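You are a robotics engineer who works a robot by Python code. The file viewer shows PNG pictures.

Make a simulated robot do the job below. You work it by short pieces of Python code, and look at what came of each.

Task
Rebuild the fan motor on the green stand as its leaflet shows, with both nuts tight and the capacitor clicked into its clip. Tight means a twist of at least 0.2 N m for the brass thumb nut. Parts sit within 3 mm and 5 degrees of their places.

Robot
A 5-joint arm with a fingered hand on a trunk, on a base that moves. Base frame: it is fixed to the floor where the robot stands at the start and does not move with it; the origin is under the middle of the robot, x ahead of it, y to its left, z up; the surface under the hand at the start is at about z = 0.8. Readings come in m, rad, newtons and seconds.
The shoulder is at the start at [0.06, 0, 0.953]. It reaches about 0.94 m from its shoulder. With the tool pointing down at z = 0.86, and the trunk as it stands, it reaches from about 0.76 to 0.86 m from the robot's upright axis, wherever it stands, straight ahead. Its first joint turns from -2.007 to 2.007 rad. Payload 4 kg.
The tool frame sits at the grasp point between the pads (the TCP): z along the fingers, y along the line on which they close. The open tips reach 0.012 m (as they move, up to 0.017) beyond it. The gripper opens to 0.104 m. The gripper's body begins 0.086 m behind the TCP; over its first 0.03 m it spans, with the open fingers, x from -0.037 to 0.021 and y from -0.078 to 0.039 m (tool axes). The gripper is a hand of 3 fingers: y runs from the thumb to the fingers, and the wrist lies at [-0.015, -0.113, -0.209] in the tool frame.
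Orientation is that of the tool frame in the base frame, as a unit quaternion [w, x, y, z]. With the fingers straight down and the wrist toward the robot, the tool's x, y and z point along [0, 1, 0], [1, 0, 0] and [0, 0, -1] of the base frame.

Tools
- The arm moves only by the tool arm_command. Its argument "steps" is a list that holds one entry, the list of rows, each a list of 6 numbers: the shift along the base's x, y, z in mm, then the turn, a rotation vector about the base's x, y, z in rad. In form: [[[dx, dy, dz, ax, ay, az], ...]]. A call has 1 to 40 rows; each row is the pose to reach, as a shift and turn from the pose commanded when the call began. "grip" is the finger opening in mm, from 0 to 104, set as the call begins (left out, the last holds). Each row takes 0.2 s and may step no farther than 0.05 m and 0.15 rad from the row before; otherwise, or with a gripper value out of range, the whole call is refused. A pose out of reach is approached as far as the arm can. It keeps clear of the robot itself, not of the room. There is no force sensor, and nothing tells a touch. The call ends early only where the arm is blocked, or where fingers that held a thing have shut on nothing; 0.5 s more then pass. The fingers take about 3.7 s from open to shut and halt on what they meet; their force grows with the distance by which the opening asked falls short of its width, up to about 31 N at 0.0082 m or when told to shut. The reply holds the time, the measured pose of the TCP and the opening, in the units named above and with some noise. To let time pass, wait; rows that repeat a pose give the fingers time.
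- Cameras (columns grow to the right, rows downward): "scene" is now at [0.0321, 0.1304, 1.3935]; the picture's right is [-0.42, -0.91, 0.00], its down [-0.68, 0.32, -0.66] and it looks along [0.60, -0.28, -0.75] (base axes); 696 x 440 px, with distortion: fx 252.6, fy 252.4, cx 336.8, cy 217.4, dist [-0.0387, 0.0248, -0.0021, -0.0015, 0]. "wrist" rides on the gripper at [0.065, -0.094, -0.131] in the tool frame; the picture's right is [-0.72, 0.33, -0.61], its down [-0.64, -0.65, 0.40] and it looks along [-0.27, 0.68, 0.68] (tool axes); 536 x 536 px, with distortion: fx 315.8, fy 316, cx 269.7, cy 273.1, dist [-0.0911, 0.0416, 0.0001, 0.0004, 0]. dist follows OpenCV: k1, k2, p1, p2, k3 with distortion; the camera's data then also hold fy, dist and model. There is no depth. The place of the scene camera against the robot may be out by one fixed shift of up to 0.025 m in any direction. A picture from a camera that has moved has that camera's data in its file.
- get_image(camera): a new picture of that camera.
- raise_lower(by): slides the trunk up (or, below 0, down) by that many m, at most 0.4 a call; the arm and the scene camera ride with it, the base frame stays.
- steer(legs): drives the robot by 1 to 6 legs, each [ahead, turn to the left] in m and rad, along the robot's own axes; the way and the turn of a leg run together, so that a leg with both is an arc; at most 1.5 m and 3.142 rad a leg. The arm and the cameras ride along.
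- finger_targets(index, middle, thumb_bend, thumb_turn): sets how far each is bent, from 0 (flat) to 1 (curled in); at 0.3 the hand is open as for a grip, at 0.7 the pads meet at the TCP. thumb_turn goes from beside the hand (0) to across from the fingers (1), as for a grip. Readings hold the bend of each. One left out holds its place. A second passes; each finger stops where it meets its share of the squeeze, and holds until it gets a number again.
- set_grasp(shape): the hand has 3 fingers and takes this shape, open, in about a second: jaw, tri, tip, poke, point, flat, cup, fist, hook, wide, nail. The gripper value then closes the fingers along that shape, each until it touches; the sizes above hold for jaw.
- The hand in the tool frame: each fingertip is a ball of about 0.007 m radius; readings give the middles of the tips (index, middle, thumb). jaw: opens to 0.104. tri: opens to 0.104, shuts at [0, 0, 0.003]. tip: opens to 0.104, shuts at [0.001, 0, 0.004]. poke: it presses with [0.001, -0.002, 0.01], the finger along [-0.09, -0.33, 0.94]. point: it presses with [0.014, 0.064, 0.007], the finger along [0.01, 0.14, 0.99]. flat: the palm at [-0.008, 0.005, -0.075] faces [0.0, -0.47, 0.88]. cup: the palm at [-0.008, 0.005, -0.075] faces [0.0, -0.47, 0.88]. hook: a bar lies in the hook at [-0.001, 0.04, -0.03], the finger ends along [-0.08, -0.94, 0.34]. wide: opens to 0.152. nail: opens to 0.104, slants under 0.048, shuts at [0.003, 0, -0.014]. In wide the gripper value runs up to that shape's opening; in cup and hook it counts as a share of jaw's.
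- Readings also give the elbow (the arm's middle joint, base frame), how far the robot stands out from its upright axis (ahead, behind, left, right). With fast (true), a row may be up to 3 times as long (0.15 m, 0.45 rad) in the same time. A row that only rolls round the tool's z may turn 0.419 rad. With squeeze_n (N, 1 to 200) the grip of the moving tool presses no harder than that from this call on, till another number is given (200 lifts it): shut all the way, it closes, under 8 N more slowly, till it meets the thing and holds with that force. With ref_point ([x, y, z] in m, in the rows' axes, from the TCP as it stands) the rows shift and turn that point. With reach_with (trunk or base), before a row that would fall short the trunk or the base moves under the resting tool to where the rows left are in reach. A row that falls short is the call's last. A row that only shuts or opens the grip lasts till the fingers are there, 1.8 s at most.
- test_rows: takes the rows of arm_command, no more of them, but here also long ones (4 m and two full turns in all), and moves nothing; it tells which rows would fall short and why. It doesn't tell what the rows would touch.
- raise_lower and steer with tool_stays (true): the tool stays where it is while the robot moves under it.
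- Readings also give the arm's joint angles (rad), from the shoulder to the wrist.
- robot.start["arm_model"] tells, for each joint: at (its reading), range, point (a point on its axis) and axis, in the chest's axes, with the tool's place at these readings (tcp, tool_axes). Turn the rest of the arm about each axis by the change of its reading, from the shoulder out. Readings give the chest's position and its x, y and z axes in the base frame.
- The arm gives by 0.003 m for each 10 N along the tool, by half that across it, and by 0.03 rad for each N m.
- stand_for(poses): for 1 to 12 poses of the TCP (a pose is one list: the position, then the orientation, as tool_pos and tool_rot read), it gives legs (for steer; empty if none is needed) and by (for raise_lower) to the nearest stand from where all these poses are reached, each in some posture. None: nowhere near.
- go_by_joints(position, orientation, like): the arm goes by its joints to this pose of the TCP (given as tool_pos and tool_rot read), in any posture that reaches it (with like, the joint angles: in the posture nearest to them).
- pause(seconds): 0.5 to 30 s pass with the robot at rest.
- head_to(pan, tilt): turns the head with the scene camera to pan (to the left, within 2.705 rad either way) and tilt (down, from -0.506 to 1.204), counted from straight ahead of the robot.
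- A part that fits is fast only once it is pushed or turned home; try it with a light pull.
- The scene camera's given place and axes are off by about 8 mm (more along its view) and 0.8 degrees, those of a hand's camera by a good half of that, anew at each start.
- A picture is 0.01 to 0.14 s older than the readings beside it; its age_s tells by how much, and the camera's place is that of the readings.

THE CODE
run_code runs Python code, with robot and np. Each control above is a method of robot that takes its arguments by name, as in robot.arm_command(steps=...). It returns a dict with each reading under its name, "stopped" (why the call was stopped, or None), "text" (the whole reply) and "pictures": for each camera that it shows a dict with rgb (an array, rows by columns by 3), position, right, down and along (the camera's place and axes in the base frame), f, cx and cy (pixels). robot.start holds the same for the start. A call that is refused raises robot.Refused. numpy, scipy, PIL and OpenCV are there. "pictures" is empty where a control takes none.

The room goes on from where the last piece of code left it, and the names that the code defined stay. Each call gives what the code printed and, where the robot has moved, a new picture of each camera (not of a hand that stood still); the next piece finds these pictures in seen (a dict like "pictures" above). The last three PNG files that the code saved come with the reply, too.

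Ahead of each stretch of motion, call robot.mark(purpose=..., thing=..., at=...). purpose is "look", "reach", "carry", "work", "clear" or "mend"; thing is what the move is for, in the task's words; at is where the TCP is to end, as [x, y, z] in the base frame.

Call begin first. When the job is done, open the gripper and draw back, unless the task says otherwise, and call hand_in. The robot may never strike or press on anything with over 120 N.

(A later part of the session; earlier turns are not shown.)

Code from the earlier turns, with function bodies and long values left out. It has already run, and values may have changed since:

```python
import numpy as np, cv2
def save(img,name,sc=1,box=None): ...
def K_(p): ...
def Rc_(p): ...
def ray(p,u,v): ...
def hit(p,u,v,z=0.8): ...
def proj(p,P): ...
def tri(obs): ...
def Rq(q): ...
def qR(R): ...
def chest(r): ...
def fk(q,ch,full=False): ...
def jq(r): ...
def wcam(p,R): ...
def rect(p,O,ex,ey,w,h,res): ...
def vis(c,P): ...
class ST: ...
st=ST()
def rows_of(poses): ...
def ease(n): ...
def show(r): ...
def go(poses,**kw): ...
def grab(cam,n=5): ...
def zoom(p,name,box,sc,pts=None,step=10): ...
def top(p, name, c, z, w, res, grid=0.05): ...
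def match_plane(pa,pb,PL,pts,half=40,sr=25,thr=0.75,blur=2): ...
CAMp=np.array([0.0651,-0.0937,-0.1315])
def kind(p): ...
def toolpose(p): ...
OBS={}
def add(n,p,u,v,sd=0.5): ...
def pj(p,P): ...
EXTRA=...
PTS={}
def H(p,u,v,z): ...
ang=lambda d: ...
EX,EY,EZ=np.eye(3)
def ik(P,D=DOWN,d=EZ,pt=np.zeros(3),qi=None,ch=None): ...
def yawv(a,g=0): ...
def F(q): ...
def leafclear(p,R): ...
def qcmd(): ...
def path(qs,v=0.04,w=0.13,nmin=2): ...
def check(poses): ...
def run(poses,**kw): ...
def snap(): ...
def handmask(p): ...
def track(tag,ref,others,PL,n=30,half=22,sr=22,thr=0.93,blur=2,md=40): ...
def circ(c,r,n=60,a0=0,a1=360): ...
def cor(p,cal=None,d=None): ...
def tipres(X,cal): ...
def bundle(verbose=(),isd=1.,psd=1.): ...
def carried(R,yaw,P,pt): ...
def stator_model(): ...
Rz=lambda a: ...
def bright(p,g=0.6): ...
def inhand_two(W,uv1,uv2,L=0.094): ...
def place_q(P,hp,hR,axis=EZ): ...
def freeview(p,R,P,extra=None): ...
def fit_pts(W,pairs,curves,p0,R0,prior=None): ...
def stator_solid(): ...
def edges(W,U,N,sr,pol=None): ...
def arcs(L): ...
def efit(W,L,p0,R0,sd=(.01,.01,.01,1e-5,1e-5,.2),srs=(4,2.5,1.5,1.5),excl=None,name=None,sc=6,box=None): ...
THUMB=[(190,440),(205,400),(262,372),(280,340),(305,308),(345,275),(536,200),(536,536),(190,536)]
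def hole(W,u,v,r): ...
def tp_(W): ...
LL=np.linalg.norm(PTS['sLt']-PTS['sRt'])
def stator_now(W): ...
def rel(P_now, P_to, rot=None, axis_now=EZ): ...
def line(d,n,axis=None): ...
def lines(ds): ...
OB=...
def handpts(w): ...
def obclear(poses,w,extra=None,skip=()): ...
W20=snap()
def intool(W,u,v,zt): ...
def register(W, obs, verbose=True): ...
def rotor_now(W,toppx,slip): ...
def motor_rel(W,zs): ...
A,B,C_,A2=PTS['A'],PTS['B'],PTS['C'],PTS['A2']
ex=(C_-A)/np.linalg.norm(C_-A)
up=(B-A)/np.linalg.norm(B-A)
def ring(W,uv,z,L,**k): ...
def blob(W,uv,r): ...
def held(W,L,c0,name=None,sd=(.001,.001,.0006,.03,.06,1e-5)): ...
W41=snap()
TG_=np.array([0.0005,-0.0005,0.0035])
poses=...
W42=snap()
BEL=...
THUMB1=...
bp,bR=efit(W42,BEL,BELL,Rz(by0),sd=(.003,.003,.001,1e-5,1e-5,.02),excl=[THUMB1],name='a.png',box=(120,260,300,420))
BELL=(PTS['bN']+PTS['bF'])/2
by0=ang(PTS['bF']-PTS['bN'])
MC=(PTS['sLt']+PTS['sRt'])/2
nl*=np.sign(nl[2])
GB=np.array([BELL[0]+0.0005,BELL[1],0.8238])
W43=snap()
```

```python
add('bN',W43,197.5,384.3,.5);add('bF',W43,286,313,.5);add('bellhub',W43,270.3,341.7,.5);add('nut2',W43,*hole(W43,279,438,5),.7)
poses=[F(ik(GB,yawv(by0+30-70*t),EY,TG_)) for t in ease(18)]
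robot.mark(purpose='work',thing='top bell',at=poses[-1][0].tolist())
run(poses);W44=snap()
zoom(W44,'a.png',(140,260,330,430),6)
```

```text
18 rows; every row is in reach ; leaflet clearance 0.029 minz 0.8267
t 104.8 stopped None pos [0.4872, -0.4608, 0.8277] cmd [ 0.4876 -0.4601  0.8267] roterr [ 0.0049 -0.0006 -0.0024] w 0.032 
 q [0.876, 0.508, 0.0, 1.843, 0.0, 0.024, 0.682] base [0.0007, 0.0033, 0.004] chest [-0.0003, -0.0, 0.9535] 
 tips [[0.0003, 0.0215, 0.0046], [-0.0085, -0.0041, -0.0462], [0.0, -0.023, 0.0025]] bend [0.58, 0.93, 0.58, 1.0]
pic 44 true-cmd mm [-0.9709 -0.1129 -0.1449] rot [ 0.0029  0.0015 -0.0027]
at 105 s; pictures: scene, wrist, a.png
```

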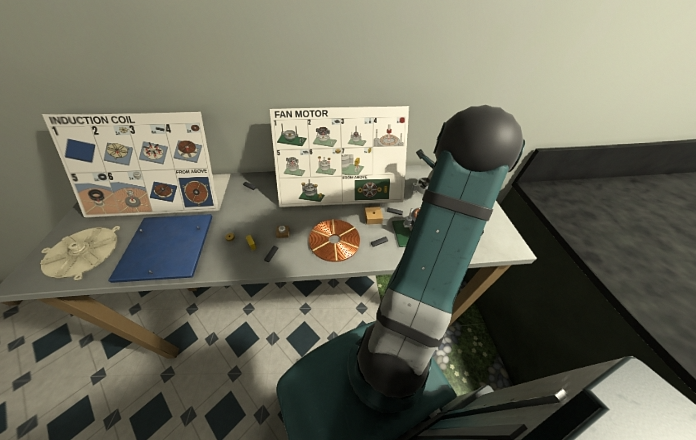

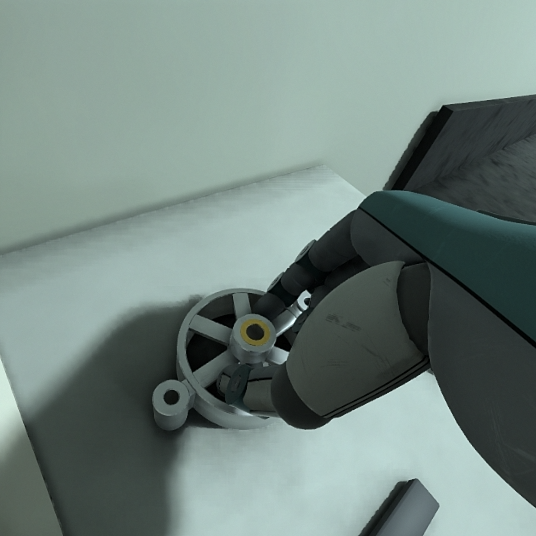

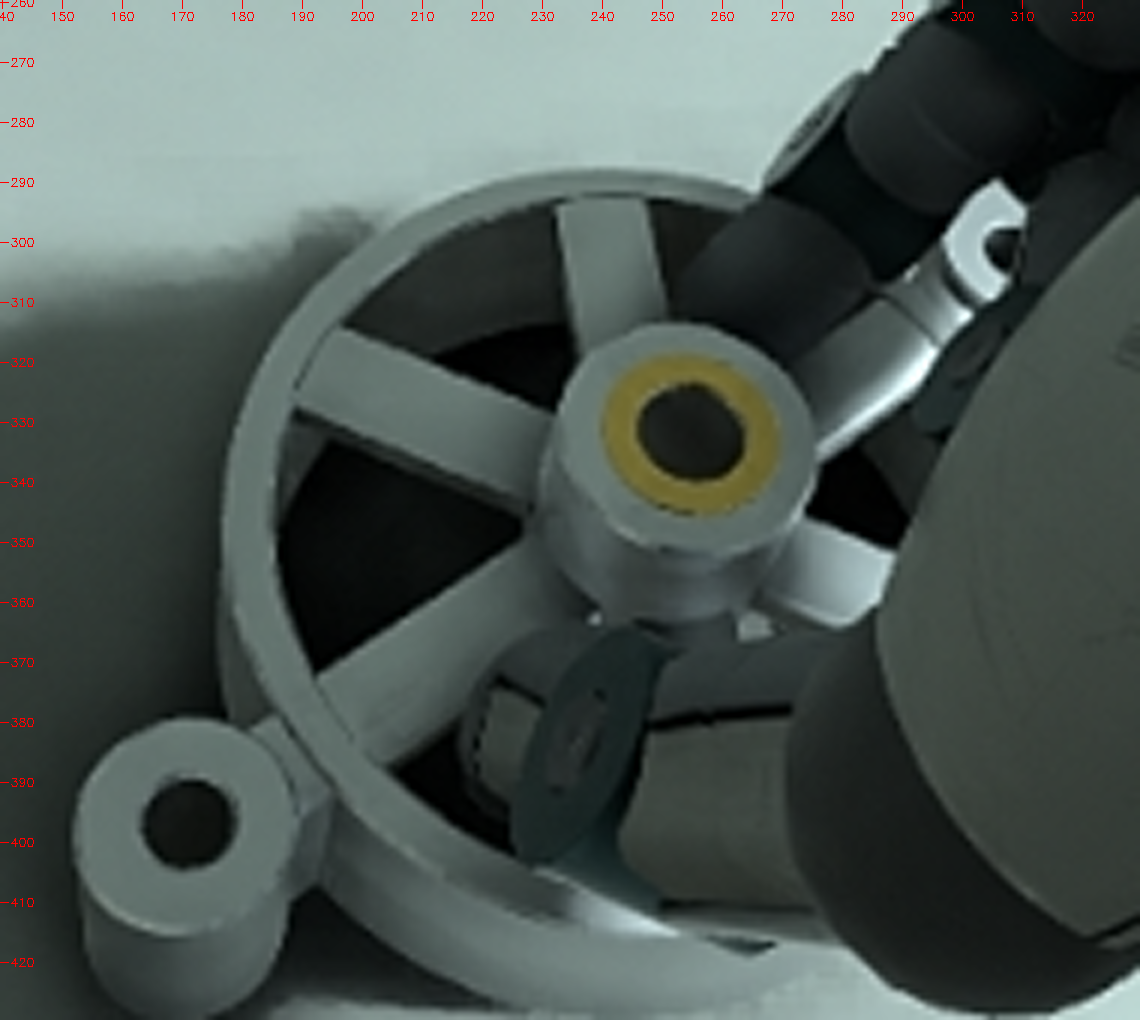

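```python
a=H(W44,171,396.5,BELL[2]);b=H(W44,308,300.8,BELL[2]);h_=H(W44,254.7,331.3,BELL[2]+.0106);print(a,b,np.linalg.norm(a-b),ang(b-a),ang(h_-a),h_-(a+b)/2)
BEL=[([0,0,-.003],.0366,50,160,0),([0,0,-.003],.0335,72,108,1),([0,0,-.003],.0335,132,168,1),([-LL/2,0,0],.0076,40,320,0),([-LL/2,0,0],.0032,0,360,1),([0,0,.0106],.0075,0,360,1),([0,0,.0106],.0046,0,360,1),([0,0,.0106],.011,0,120,0)]
bp,bR=efit(W44,BEL,(a+b)/2,Rz(ang(b-a)),sd=(.003,.003,.001,1e-5,1e-5,.02),srs=(2,1.5,1.5),excl=[THUMB1[:4]+THUMB1[-2:]],name='a.png',box=(140,260,330,430));print(bp,ang(bR[:,0]))
GP=np.array([-0.0015,-0.001,0.004])
for psi_ in(-55,-62,-68):
    q=ik([*bp[:2],0.813],yawv(psi_),EY,GP);p,R=F(q);print(psi_,'tilt',np.degrees(np.arcsin(R[2,0])).round(1),round(leafclear(p,R),3),carried(R,ang(bR[:,0]),[*MC[:2],0.975],GP))
```

```text
[ 0.503  -0.4143  0.8253] [ 0.474  -0.5027  0.8253] 0.09308500770518212 -108.1432411895638 -108.33230066214237 [-0.0001  0.0001  0.0106]
fit 206 of 220 res by arc [(0.51, 0.34), (-0.24, 0.56), (-1.25, 0.12), (0.47, 0.3), (0.1, 0.54), (-0.24, 0.32), (-0.25, 0.28), (-0.75, 0.24)]
[ 0.4883 -0.4581  0.8255] -108.42094459726478
-55 tilt 4.8 0.035 (np.float64(-110.51938099064098), array([ 0.8853, -0.2438,  2.2202,  0.5146,  0.1395]))
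-62 tilt 10.0 0.033 (np.float64(-110.76120463550424), array([ 0.8975, -0.2584,  2.2435,  0.4908,  0.2837]))
-68 tilt 14.7 0.034 (np.float64(-110.95343118020294), array([ 0.9072, -0.2765,  2.273 ,  0.4572,  0.4098]))
at 105 s; pictures: a.png
```

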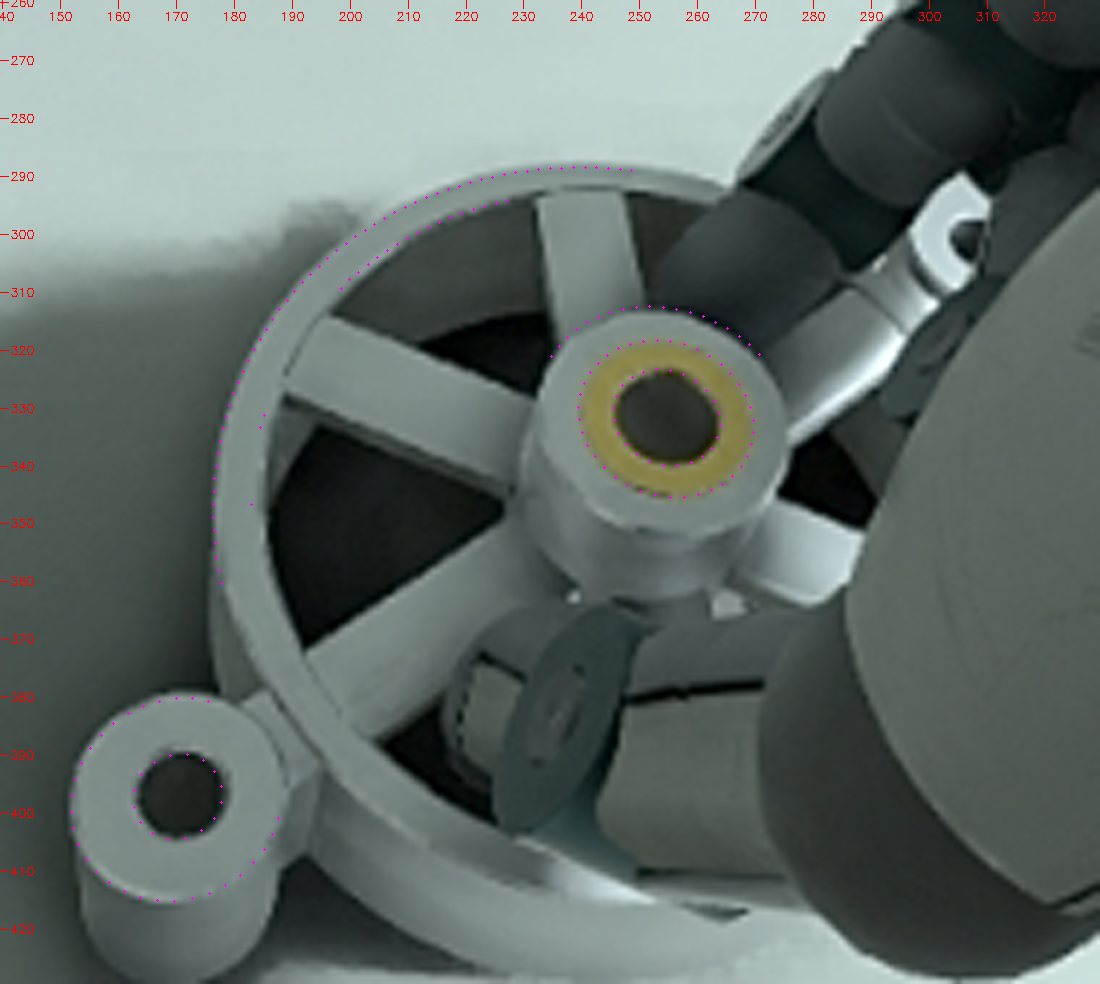

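```python
G0=np.array([bp[0]+0.0008,bp[1]-0.0003,0.8125])
robot.mark(purpose='reach',thing='top bell',at=F(ik(G0,yawv(-60),EY,GP))[0].tolist())
run(path([ik(GB+[0,0,0.008],yawv(by0-39),EY,TG_),ik(GB+[0,0,0.022],yawv(-70),EY,TG_)],v=0.02))
r=robot.set_grasp(shape='jaw');st.r=r
run(path([ik(G0+[0,0,0.02],yawv(-61),EY,GP),ik(G0,yawv(-60),EY,GP)],v=0.014),grip=84);W45=snap()
BEL=[([0,0,-.003],.0369,60,160,0),([0,0,-.003],.033,72,108,1),([0,0,-.003],.033,132,168,1),([-LL/2,0,0],.0078,40,320,0),([-LL/2,0,0],.0032,0,360,1),([0,0,.0106],.0074,0,360,1),([0,0,.0106],.0045,0,360,1),([0,0,.0106],.0107,0,120,0)]
bp,bR=efit(W45,BEL,bp,bR,sd=(.003,.003,.0003,1e-5,1e-5,.02),srs=(3,2,1.5),excl=[THUMB],name='b.png',box=(140,260,330,430));p,R=tp_(W45);print(bp,ang(bR[:,0]),R.T@(bp-[0,0,.0125]-p))
```

```text
6 rows; every row is in reach ; leaflet clearance 0.041 minz 0.8291
t 106.3 stopped None pos [0.4883, -0.4617, 0.849] cmd [ 0.4883 -0.4603  0.849 ] roterr [ 0.001   0.0019 -0.0016] w 0.0318 
 q [0.867, 0.492, 0.0, 1.738, 0.0, 0.215, 0.452] base [0.0007, 0.0033, 0.004] chest [-0.0003, -0.0, 0.9535] 
 tips [[0.0003, 0.0215, 0.0046], [-0.0085, -0.0041, -0.0462], [-0.0005, -0.0246, 0.0021]] bend [0.58, 0.93, 0.57, 1.0]
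7 rows; every row is in reach ; leaflet clearance 0.032 minz 0.8167
t 109.3 stopped None pos [0.4903, -0.4577, 0.8157] cmd [ 0.4904 -0.4589  0.8167] roterr [ 0.0001 -0.0009 -0.0026] w 0.0841 
 q [0.855, 0.562, 0.0, 1.707, 0.0, 0.215, 0.244] base [0.0007, 0.0033, 0.004] chest [-0.0002, -0.0001, 0.9535] 
 tips [[0.0063, 0.0483, 0.0042], [-0.0114, 0.0488, 0.0041], [-0.0004, -0.0496, 0.0035]] bend [0.38, 0.38, 0.37, 0.98]
pic 45 true-cmd mm [-0.2899  0.7403  0.6999] rot [-0.0004 -0.0009 -0.0032]
fit 199 of 213 res by arc [(0.11, 0.5), (-0.02, 0.31), (-1.01, 0.67), (0.22, 0.39), (-0.01, 0.15), (0.23, 0.25), (0.01, 0.45), (-0.51, 0.26)]
[ 0.4889 -0.4573  0.8259] -108.79741490803445 [-0.0012 -0.0013  0.0038]
at 109 s; pictures: scene, wrist, b.png
```

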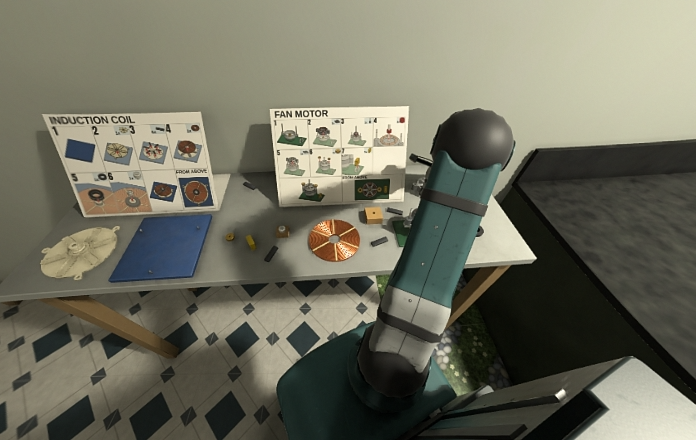

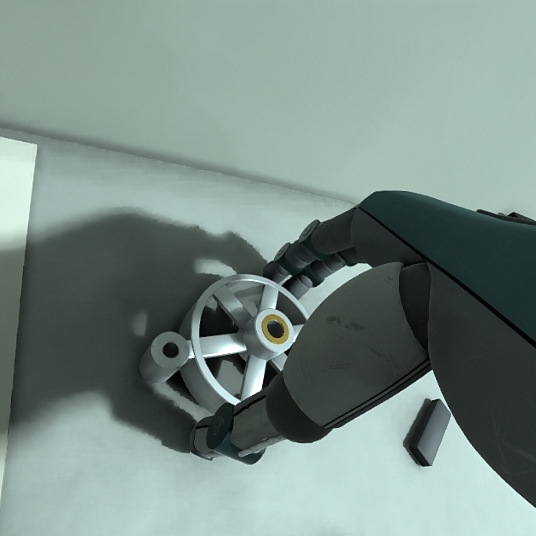

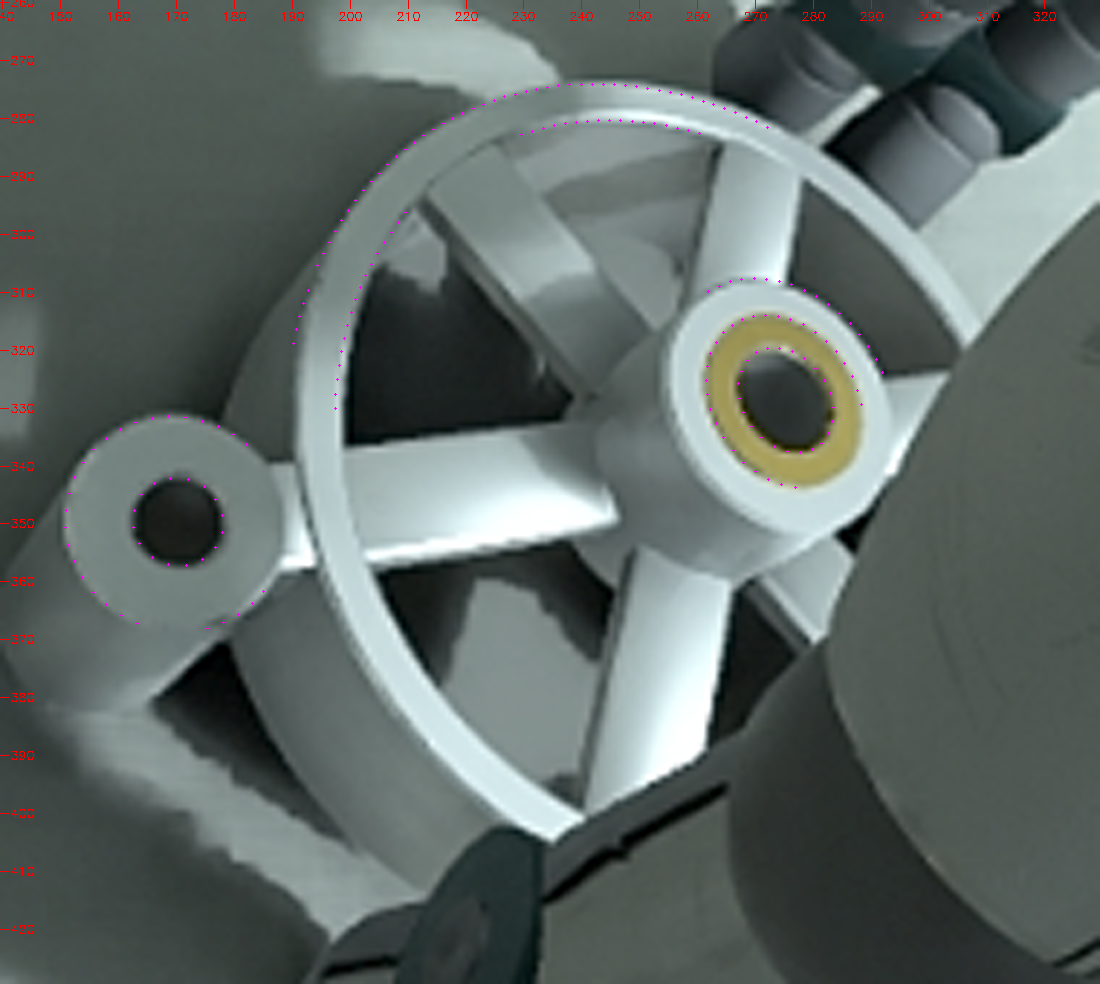

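```python
go([F(ik(G0,yawv(-59.5),EY,GP))]*2,grip=60,squeeze_n=8);W46=snap()
BEL=[([0,0,-.003],.0367,25,170,0),([0,0,-.003],.0367,192,215,0),([0,0,-.003],.0328,132,168,1),([0,0,-.003],.0328,192,225,1),([-LL/2,0,0],.0078,40,320,0),([-LL/2,0,0],.0032,0,360,1),([0,0,.0106],.0074,0,360,1),([0,0,.0106],.0045,0,360,1),([0,0,.0106],.0105,-60,120,0)]
bp,bR=efit(W46,BEL,bp,bR,sd=(.003,.003,.0003,.003,.003,.02),srs=(3,2,1.5),excl=[THUMB],name='b.png',box=(130,260,330,430));p,R=tp_(W46);hp,hR=R.T@(bp-p),R.T@bR;print(bp,ang(bR[:,0]),bR[:,2],hp,carried(R,ang(bR[:,0]),[*MC[:2],0.975],GP))
```

```text
t 110.2 stopped None pos [0.4902, -0.4578, 0.8155] cmd [ 0.4904 -0.4588  0.8167] roterr [-0.0022 -0.0042 -0.0008] w 0.0682 
 q [0.853, 0.56, 0.0, 1.709, 0.0, 0.209, 0.234] base [0.0007, 0.0033, 0.004] chest [-0.0002, -0.0001, 0.9535] 
 tips [[0.0062, 0.0397, 0.0044], [-0.011, 0.0405, 0.0043], [0.0003, -0.0428, 0.0026]] bend [0.45, 0.44, 0.43, 0.99]
pic 46 true-cmd mm [-0.2358 -0.2558  1.2213] rot [-0.0032 -0.0038 -0.0019]
fit 233 of 256 res by arc [(-0.02, 0.25), (-0.48, 0.11), (-0.49, 0.65), (-0.48, 0.12), (0.49, 0.39), (0.21, 0.29), (0.01, 0.21), (-0.01, 0.43), (-0.26, 0.39)]
[ 0.4892 -0.4586  0.8258] -108.15264735285139 [-0.0156  0.0182  0.9997] [ 0.0006 -0.0009 -0.0079] (np.float64(-110.40549472692081), array([ 0.8935, -0.2558,  2.2385,  0.4947,  0.234 ]))
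at 110 s; pictures: scene, wrist, b.png
```

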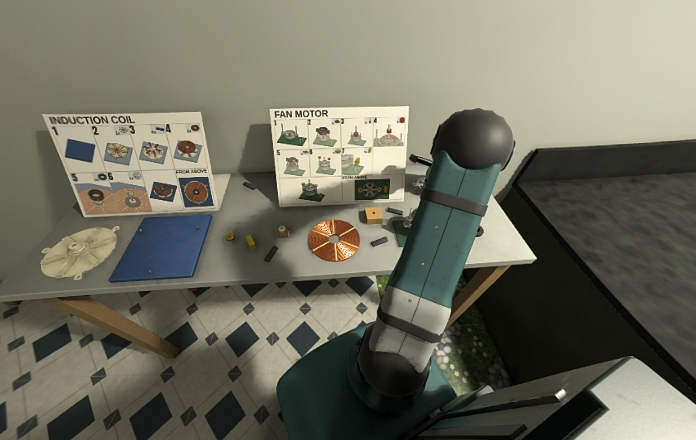

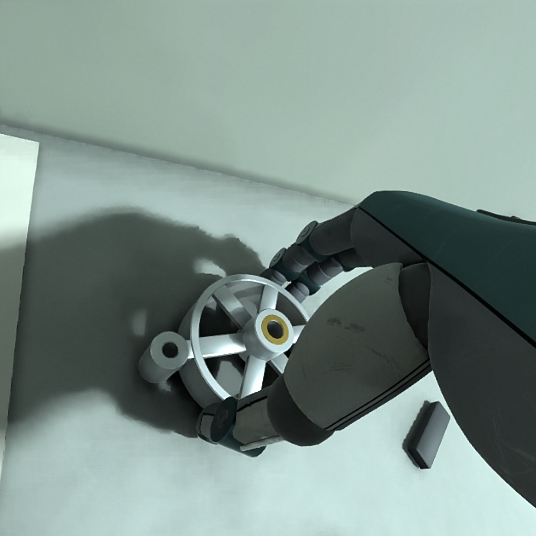

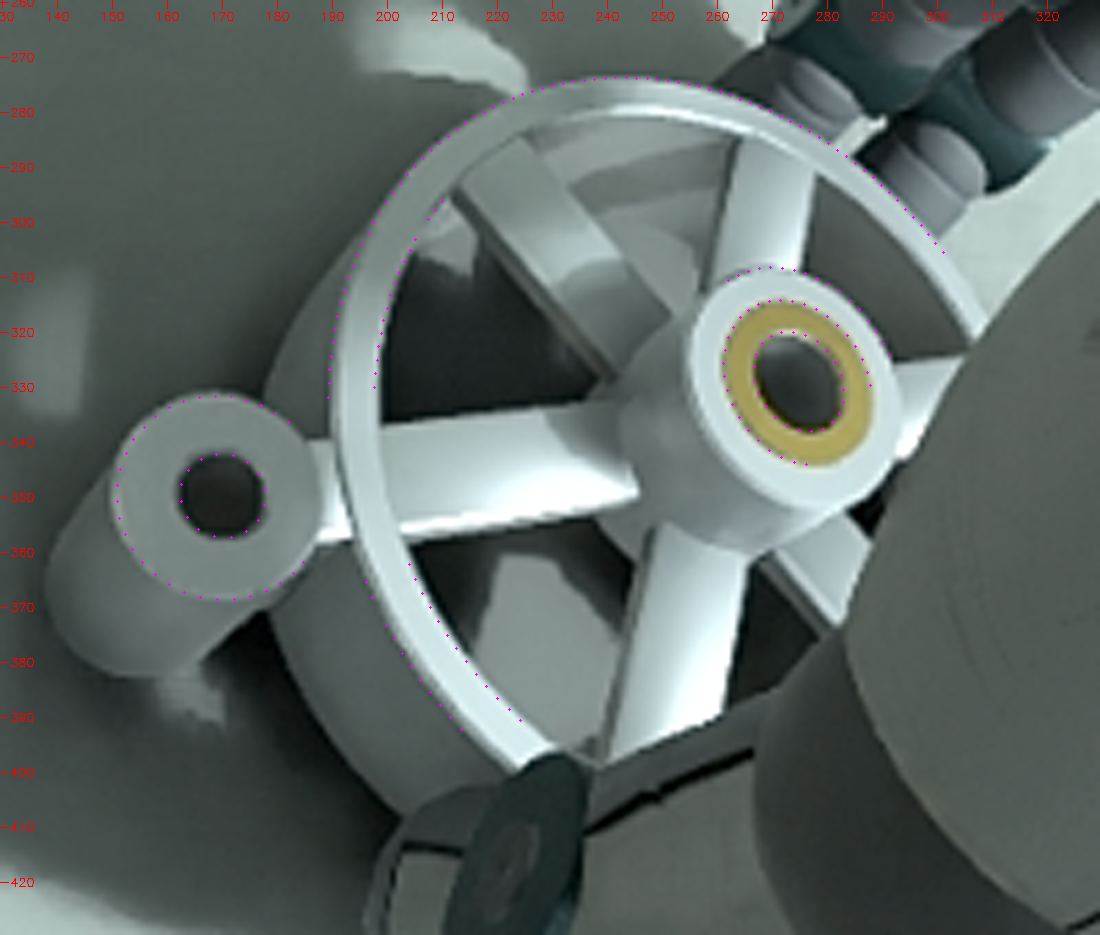

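```python
bp,bR=efit(W46,BEL,bp,Rz(-108.3),sd=(.003,.003,.0003,1e-5,1e-5,.02),srs=(2,1.5),excl=[THUMB]);p,R=tp_(W46);hp,hR=R.T@(bp-p),R.T@bR;print(bp,ang(bR[:,0]))
EXB=np.c_[hp+np.r_[circ([0,0,-.022],.035,24),[[-LL/2,0,-.02],[LL/2,0,-.02]]]@hR.T,np.full(26,.004)]
SH=(PTS['shT']+np.r_[MC[:2],.9515])/2
poses=path([place_q(P,hp,hR) for P in(bp+[0,0,0.025],[0.43,-0.40,0.965],[0.365,-0.335,0.995],[SH[0],SH[1],0.987])],v=0.028);OB.pop('bell');OB.pop('hub')
assert obclear(poses,70,EXB)>0.004
robot.mark(purpose='carry',thing='top bell',at=F(place_q([*MC[:2],0.9],hp,hR))[0].tolist())
run(poses);W47=snap()
save(np.hstack([bright(W46,.75)['rgb'][260:430,130:330],bright(W47,.75)['rgb'][260:430,130:330]]),'b.png',3.5)
zoom(bright(W47,.75),'a.png',(90,260,320,460),6,pj(cor(W47),[PTS['sLt'],PTS['sRt'],PTS['shT'],PTS['shB'],(PTS['shB']+PTS['shT'])/2]))
```

```text
fit 229 of 256 res by arc [(0.2, 0.44), (-0.31, 0.11), (-0.51, 0.65), (-0.42, 0.11), (0.37, 0.32), (0.18, 0.27), (0.08, 0.65), (0.13, 0.63), (-0.86, 0.41)]
[ 0.489  -0.4579  0.8269] -108.13385505132904
obstacle clearance (0.0161, 'shaft', 12)
15 rows; every row is in reach ; leaflet clearance 0.034 minz 0.8209
t 113.5 stopped None pos [0.336, -0.306, 0.9781] cmd [ 0.3348 -0.3076  0.978 ] roterr [-0.0015 -0.0022 -0.0005] w 0.0675 
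 q [0.895, -0.255, 0.0, 2.241, 0.0, 0.489, 0.234] base [0.0007, 0.0033, 0.004] chest [-0.0003, 0.0001, 0.9535] 
 tips [[0.0065, 0.0391, 0.0035], [-0.0114, 0.0392, 0.0039], [0.0003, -0.0428, 0.0026]] bend [0.45, 0.45, 0.43, 0.99]
pic 47 true-cmd mm [-0.3793  0.4043 -0.1768] rot [-0.0036 -0.0012  0.0012]
at 114 s; pictures: scene, wrist, b.png, a.png
```

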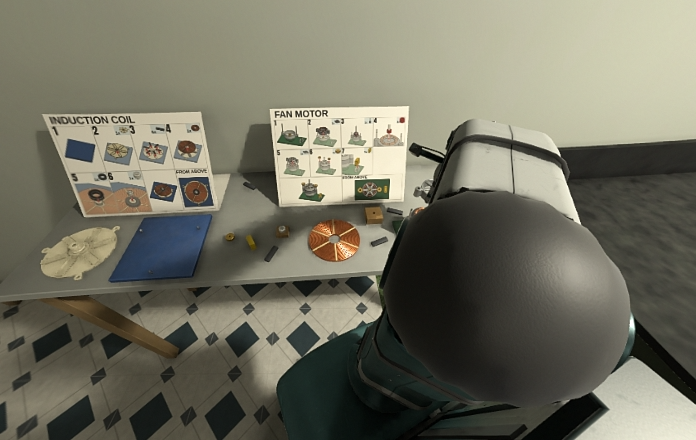

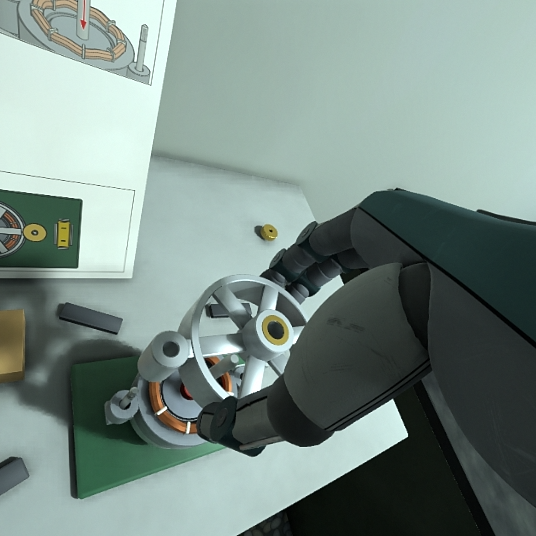

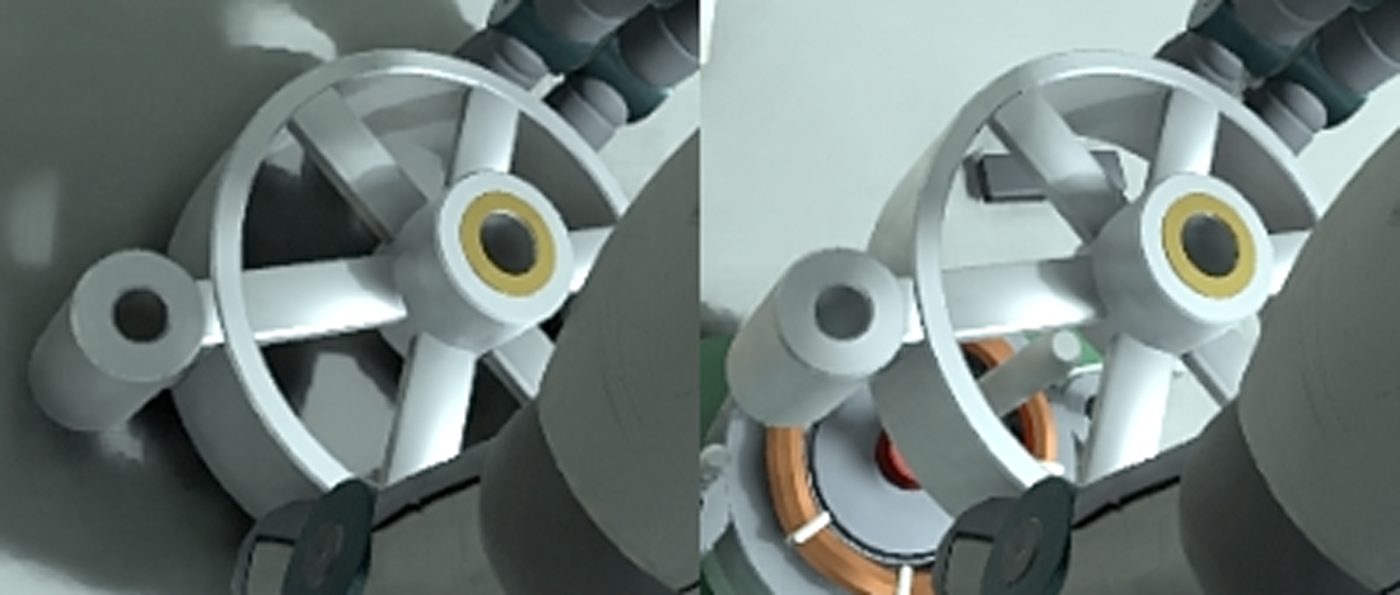

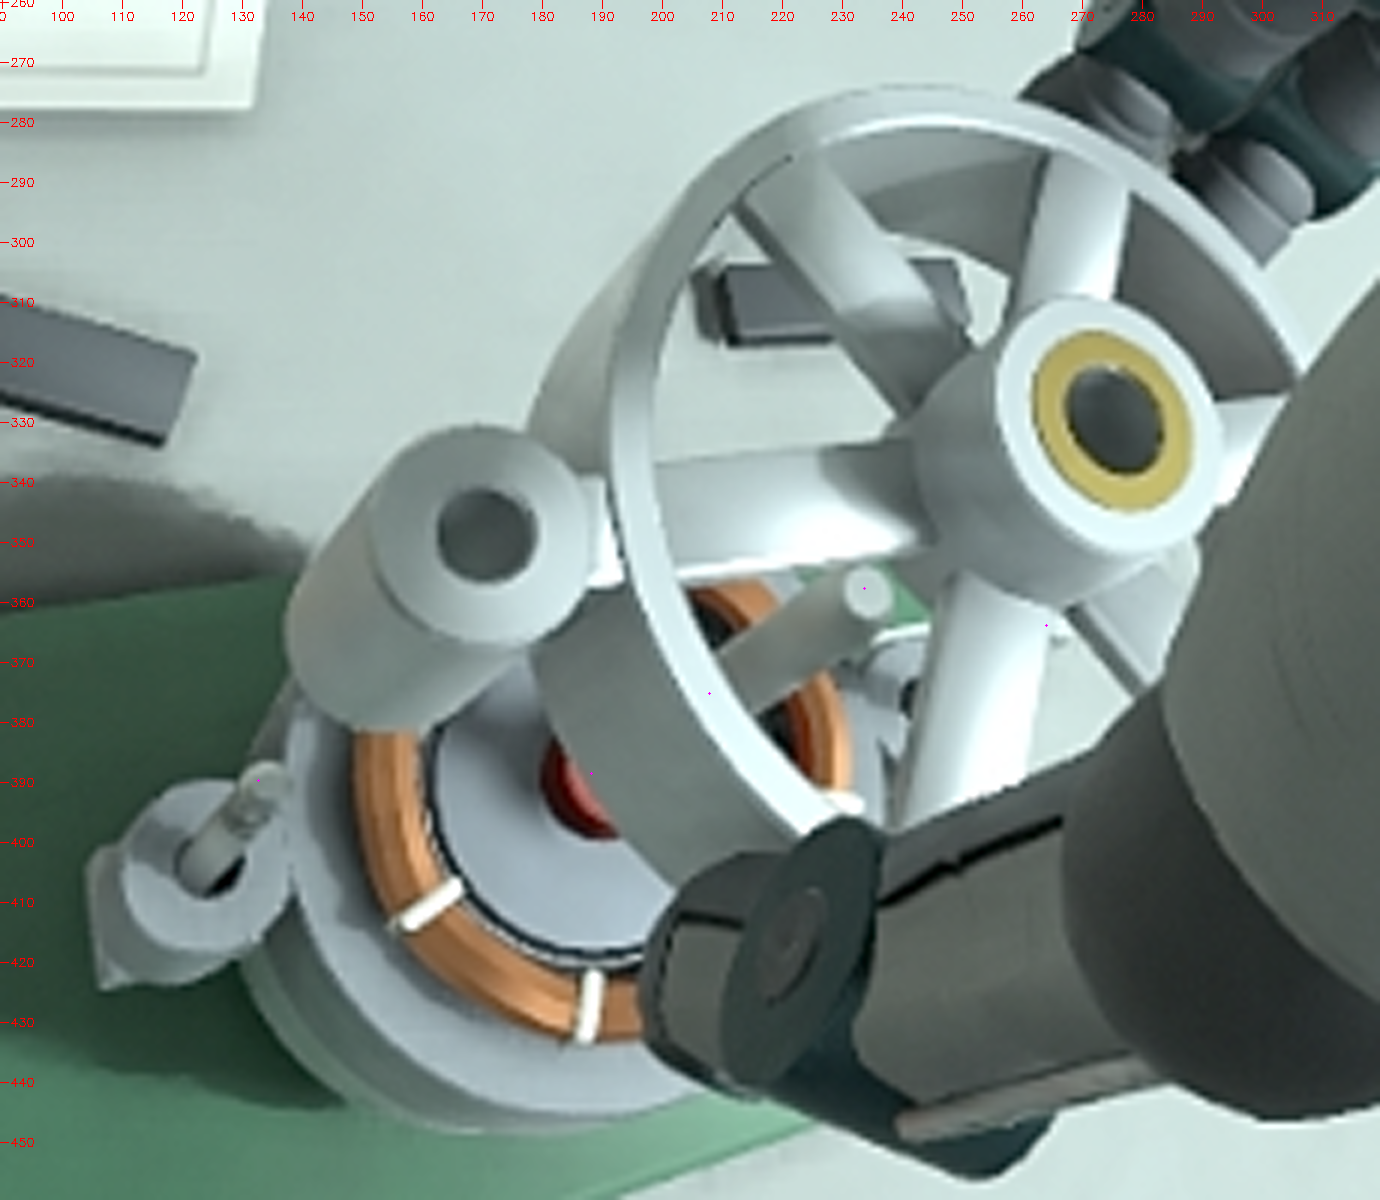

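```python
add('shT',W47,234.2,358.3,.3);add('sLt',W47,132.7,389.5,.4);add('C',W47,132,277.3,.6);add('nut2',W47,*hole(W47,271,230.5,4),.7);add('shT',W41,279.2,327.5,.4);add('sLt',W41,149.3,338.3,.5);add('C',W41,158,233.7,.8)
bundle(['bN','bellhub','sLt','sRt','shT','nut2'],0.5,3);MC=(PTS['sLt']+PTS['sRt'])/2
bp,bR=efit(W46,BEL,np.r_[bp[:2],0.8258],Rz(-108.3),sd=(.003,.003,1e-5,1e-5,1e-5,.02),srs=(2,1.5),excl=[THUMB]);p,R=tp_(W46);hp,hR=R.T@(bp-p),R.T@bR
def bell_now(W,name=None):
    p,R=tp_(W);a,b=efit(W,BEL,p+R@hp,R@hR,sd=[.0005,.0005,1e-5,.0005,.0005,.005],srs=(2,1.5),excl=[THUMB],name=name,box=(110,260,330,450))
    print('yaw',ang(b[:,0]),'axis',b[:,2],'hub-shaft',(a+b@[0,0,-.013]-PTS['shT'])*1e3,'L',(a+b@[-LL/2,0,-.024]-PTS['sLt'])*1e3,'R',(a+b@[LL/2,0,-.024]-PTS['sRt'])*1e3);return a,b
a,b=bell_now(W47);d=(PTS['shT']-(a+b@[0,0,-.013]))*1e3
go(lines([[d[0]*.5,d[1]*.5,-4],[d[0],d[1],-12],[d[0],d[1],d[2]+4],[d[0],d[1],d[2]+1],[d[0],d[1],d[2]-2],[d[0],d[1],d[2]-5],[d[0],d[1],d[2]-8]]));W48=snap();a,b=bell_now(W48,'a.png')
```

```text
w [ 0.0017 -0.0004  0.0094 -0.0002  0.0117  0.0015] sd [0.0005 0.0004 0.0008 0.0014 0.0014 0.0009] 
 i [ 0.0008 -0.0015 -0.0008  0.0005 -0.0002] [0.0014 0.0014 0.0014 0.0016 0.001 ] cost 119.4 rms [0.39, 0.38, 0.2, 0.43, 0.4, 0.51, 0.13, 0.86, 1.23, 0.39, 0.58, 0.39, 0.59, 0.16, 0.22, 0.34, 0.5, 0.28, 0.29, 0.13, 0.15, 0.48, 0.12, 0.01, 0.1, 0.21]
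  bellhub [ 0.4894 -0.4593  0.8354] [0.0007 0.0009 0.0009] [[-0.2, 0.1], [0.3, 0.1], [0.1, 0.2], [-0.1, 0.0], [-0.7, -0.2], [-0.2, 0.1], [0.3, 0.1]]
  nut2 [ 0.4616 -0.5556  0.8147] [0.0007 0.0013 0.0011] [[-0.1, 0.1], [0.1, -0.3], [0.1, 0.1], [0.4, 0.2], [-0.1, -0.3], [0.3, -0.8], [-0.4, 0.0]]
  sRt [ 0.3177 -0.3494  0.9118] [0.0004 0.0006 0.0009] [[0.1, 0.7], [0.1, -0.4], [-0.1, -0.2], [0.3, -0.1], [2.4, 1.0], [-0.7, 0.0]]
  sLt [ 0.3505 -0.2617  0.9118] [0.0004 0.0005 0.0009] [[-0.2, 0.4], [-0.1, 0.0], [-0.3, -0.0], [-0.3, 0.0], [0.0, 0.1], [0.2, 0.2], [-0.1, 0.1], [0.1, -0.1], [0.5, 0.4], [-0.1, -0.2]]
  bN [ 0.4537 -0.429   0.825 ] [0.0006 0.0008 0.001 ] [[-0.0, -0.0], [0.2, 0.2], [0.1, 0.1], [-0.0, -0.2], [-0.0, -0.3], [-0.1, 0.3]]
  shT [ 0.3335 -0.3066  0.9505] [0.0004 0.0009 0.0011] [[-0.2, -0.0], [0.4, 0.1], [-0.1, 0.0], [-0.2, -0.2], [0.9, 0.4]]
fit 229 of 256 res by arc [(0.5, 0.59), (-0.18, 0.13), (-0.69, 0.66), (-0.31, 0.12), (0.54, 0.41), (0.26, 0.34), (0.04, 0.41), (-0.21, 0.65), (-0.48, 0.31)]
fit 213 of 256 res by arc [(0.17, 0.37), None, (1.01, 0.73), (-0.56, 0.11), (-0.21, 0.54), (0.53, 0.4), (0.06, 0.44), (0.24, 0.35), (-0.68, 0.26)]
yaw -110.8054117628356 axis [-0.0237  0.0036  0.9997] hub-shaft [ 0.6622  0.4212 21.8457] L [ 0.5596 -0.9048 49.8246] R [ 0.1361 -0.5237 49.3242]
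t 115.4 stopped None pos [0.3348, -0.3072, 0.9483] cmd [ 0.3341 -0.3081  0.9481] roterr [ 0.0001  0.0002 -0.0002] w 0.0673 
 q [0.901, -0.22, 0.0, 2.299, 0.0, 0.4, 0.23] base [0.0007, 0.0033, 0.004] chest [-0.0003, -0.0, 0.9535] 
 tips [[0.0065, 0.0391, 0.0035], [-0.0109, 0.041, 0.0041], [-0.0008, -0.043, 0.0032]] bend [0.45, 0.45, 0.43, 0.99]
pic 48 true-cmd mm [-1.2703  0.4815  1.1082] rot [-0.0002  0.0005  0.0003]
fit 213 of 256 res by arc [(0.16, 0.45), None, (1.05, 0.57), (-0.27, 0.27), (-0.2, 0.49), (0.5, 0.4), (0.04, 0.38), (0.13, 0.42), (-0.46, 0.22)]
yaw -110.40181195568283 axis [-0.0083  0.0102  0.9999] hub-shaft [-1.8237 -0.3051 -6.4194] L [-2.4032 -1.5878 21.0131] R [-2.2107 -1.4374 21.6012]
at 115 s; pictures: scene, wrist, a.png
```

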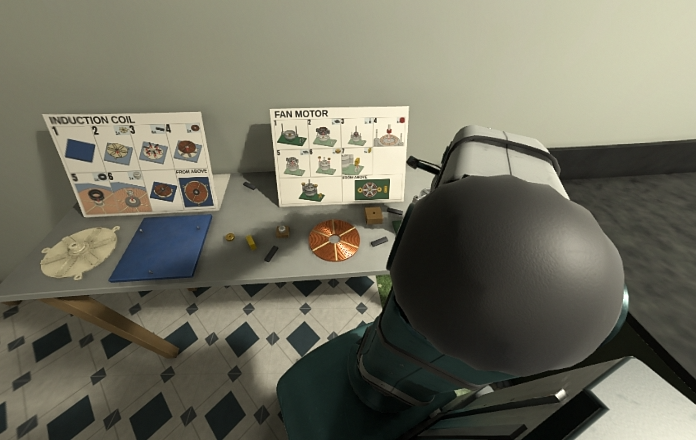

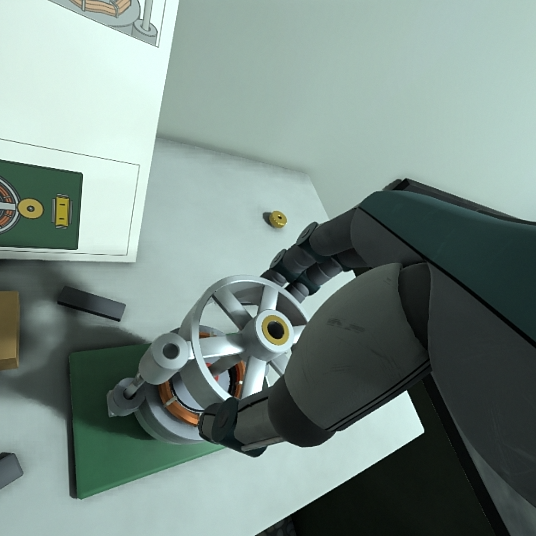

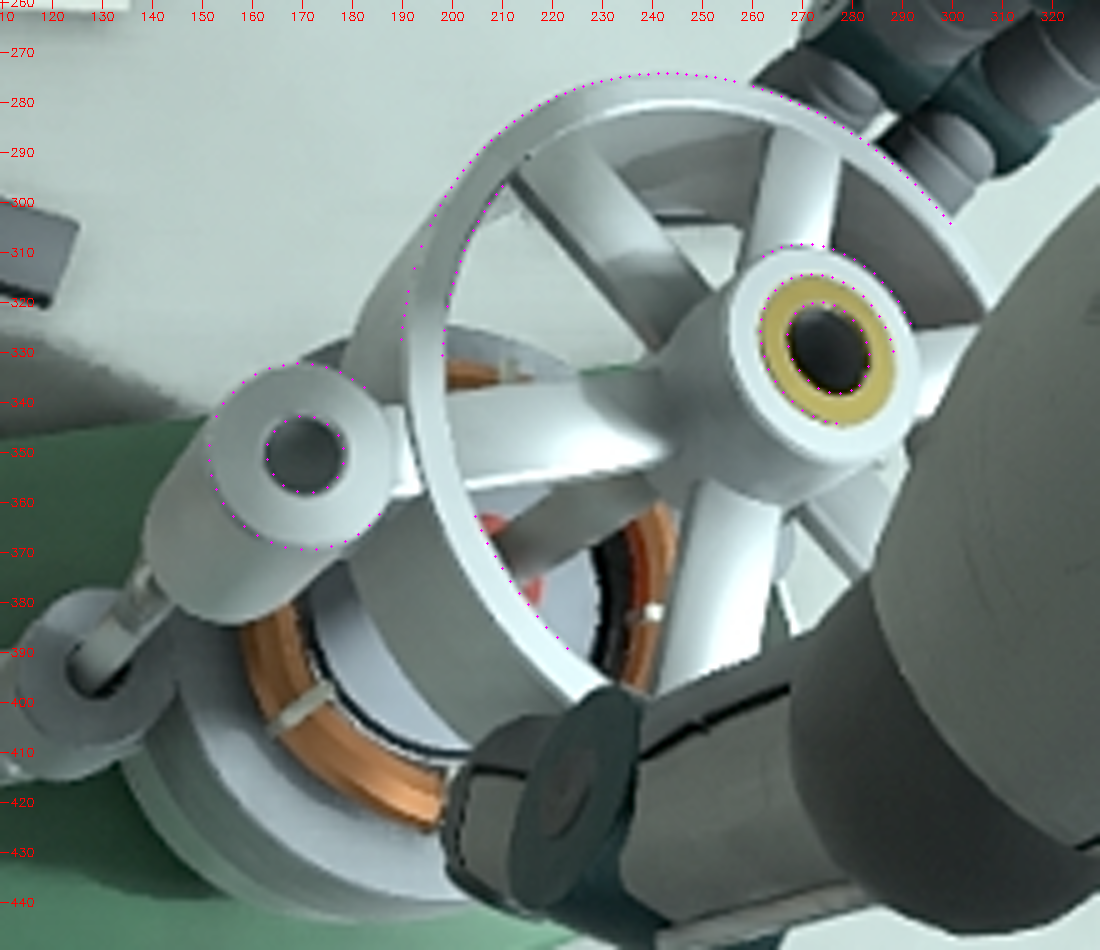

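```python
def patch_obs(ref,W,P,e1,e2,half=0.008,sr=0.005,res=0.0003,thr=0.85):
    PL=(P-(half+sr)*(e1+e2),e1,e2,2*(half+sr)+1e-6,2*(half+sr)+1e-6,res)
    for p in(ref,W):
        if (rect(cor(handmask(p)),*PL)<250).any(): return None
    ga,gb=[cv2.GaussianBlur(cv2.cvtColor(rect(cor(p),*PL),cv2.COLOR_RGB2GRAY).astype('f'),(0,0),2) for p in(ref,W)];k=int(round(sr/res))
    m=cv2.matchTemplate(gb,ga[k:-k,k:-k],cv2.TM_CCOEFF_NORMED);_,v,_,(a,b)=cv2.minMaxLoc(m)
    if v<thr or min(a,b)==0 or max(a,b)>=2*k: return None
    da=0.5*(m[b,a-1]-m[b,a+1])/(m[b,a-1]+m[b,a+1]-2*v);db=0.5*(m[b-1,a]-m[b+1,a])/(m[b-1,a]+m[b+1,a]-2*v)
    return pj(cor(W),P+res*((a+da-k)*e1+(b+db-k)*e2))[0]
def leafobs(W,ref=None):
    o=[]
    for n in PTS:
        if n[:2] in('f4','f5') and n in OBS:
            uv=patch_obs(ref or W20,W,PTS[n],ex,-up,thr=.93)
            if uv is not None:o.append((PTS[n],uv,.6))
    return o
EAR=[([0,0,0],.009,60,250,0),([0,0,0],.0034,100,250,1)]
def earpt(W,c0): return efit(W,EAR,c0,np.eye(3),sd=(.003,.003,1e-5,1e-5,1e-5,1e-5),srs=(3,2,1.5))[0]
E0=earpt(W47,np.r_[PTS['sLt'][:2],.8765]);print(E0)
def reg_motor(W): register(W,leafobs(W)+[(E0,pj(cor(W),earpt(W,E0))[0],.3)])
reg_motor(W48);a,b=bell_now(W48)
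```

```text
fit 29 of 31 res by arc [(0.01, 0.34), (-0.07, 0.24)]
[ 0.3486 -0.2621  0.8765]
fit 28 of 31 res by arc [(0.21, 0.5), (-0.02, 0.09)]
reg [ 0.0005 -0.0004  0.0004  0.0007  0.0007  0.    ] [ 0.2 -0.2]
fit 213 of 256 res by arc [(0.16, 0.45), None, (1.05, 0.57), (-0.27, 0.27), (-0.2, 0.49), (0.5, 0.4), (0.04, 0.38), (0.13, 0.42), (-0.46, 0.22)]
yaw -110.40382206096562 axis [-0.0085  0.0111  0.9999] hub-shaft [-1.6518 -1.1768 -6.1217] L [-2.2276 -2.471  21.2718] R [-2.0379 -2.319  21.9381]
at 115 s; pictures: none, as the robot has not moved
```

```python
go(lines([[.8,.9,-3],[1.7,1.9,-9],[1.7,1.9,-15],[1.7,1.9,-18]]));W49=snap();reg_motor(W49);a,b=bell_now(W49)
zoom(bright(W49,.75),'a.png',(95,320,205,425),11,pj(cor(W49),np.r_[[PTS['sLt']-[0,0,z] for z in np.arange(0,.036,.005)],circ(a+b@[-LL/2,0,-.024],.0078,24),[a+b@[-LL/2,0,-.024]]]))
```

```text
t 116.7 stopped None pos [0.3366, -0.3072, 0.9299] cmd [ 0.3358 -0.3062  0.9301] roterr [ 0.0002 -0.002  -0.0002] w 0.0672 
 q [0.894, -0.195, 0.0, 2.332, 0.0, 0.342, 0.236] base [0.0007, 0.0033, 0.004] chest [-0.0003, -0.0, 0.9535] 
 tips [[0.0065, 0.0391, 0.0035], [-0.0112, 0.0391, 0.0031], [0.0003, -0.0435, 0.0031]] bend [0.45, 0.45, 0.43, 0.99]
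pic 49 true-cmd mm [-0.6659  1.5334  0.0618] rot [-0.0006 -0.0015 -0.003 ]
fit 31 of 31 res by arc [(-0.09, 0.39), (0.17, 0.16)]
reg [ 0.0012 -0.0004  0.0005  0.0006  0.0012 -0.0002] [ 0.4 -0.2]
fit 220 of 256 res by arc [(0.19, 0.43), (-1.25, 0.07), (1.0, 0.78), (-0.25, 0.21), (-0.14, 0.7), (0.61, 0.46), (-0.01, 0.57), (0.26, 0.52), (-0.76, 0.26)]
yaw -110.40266315927559 axis [-0.0057  0.0106  0.9999] hub-shaft [  0.2161   1.2293 -24.8867] L [-0.3915 -0.0587  2.4847] R [-0.2     0.093   3.1946]
at 117 s; pictures: scene, wrist, a.png
```

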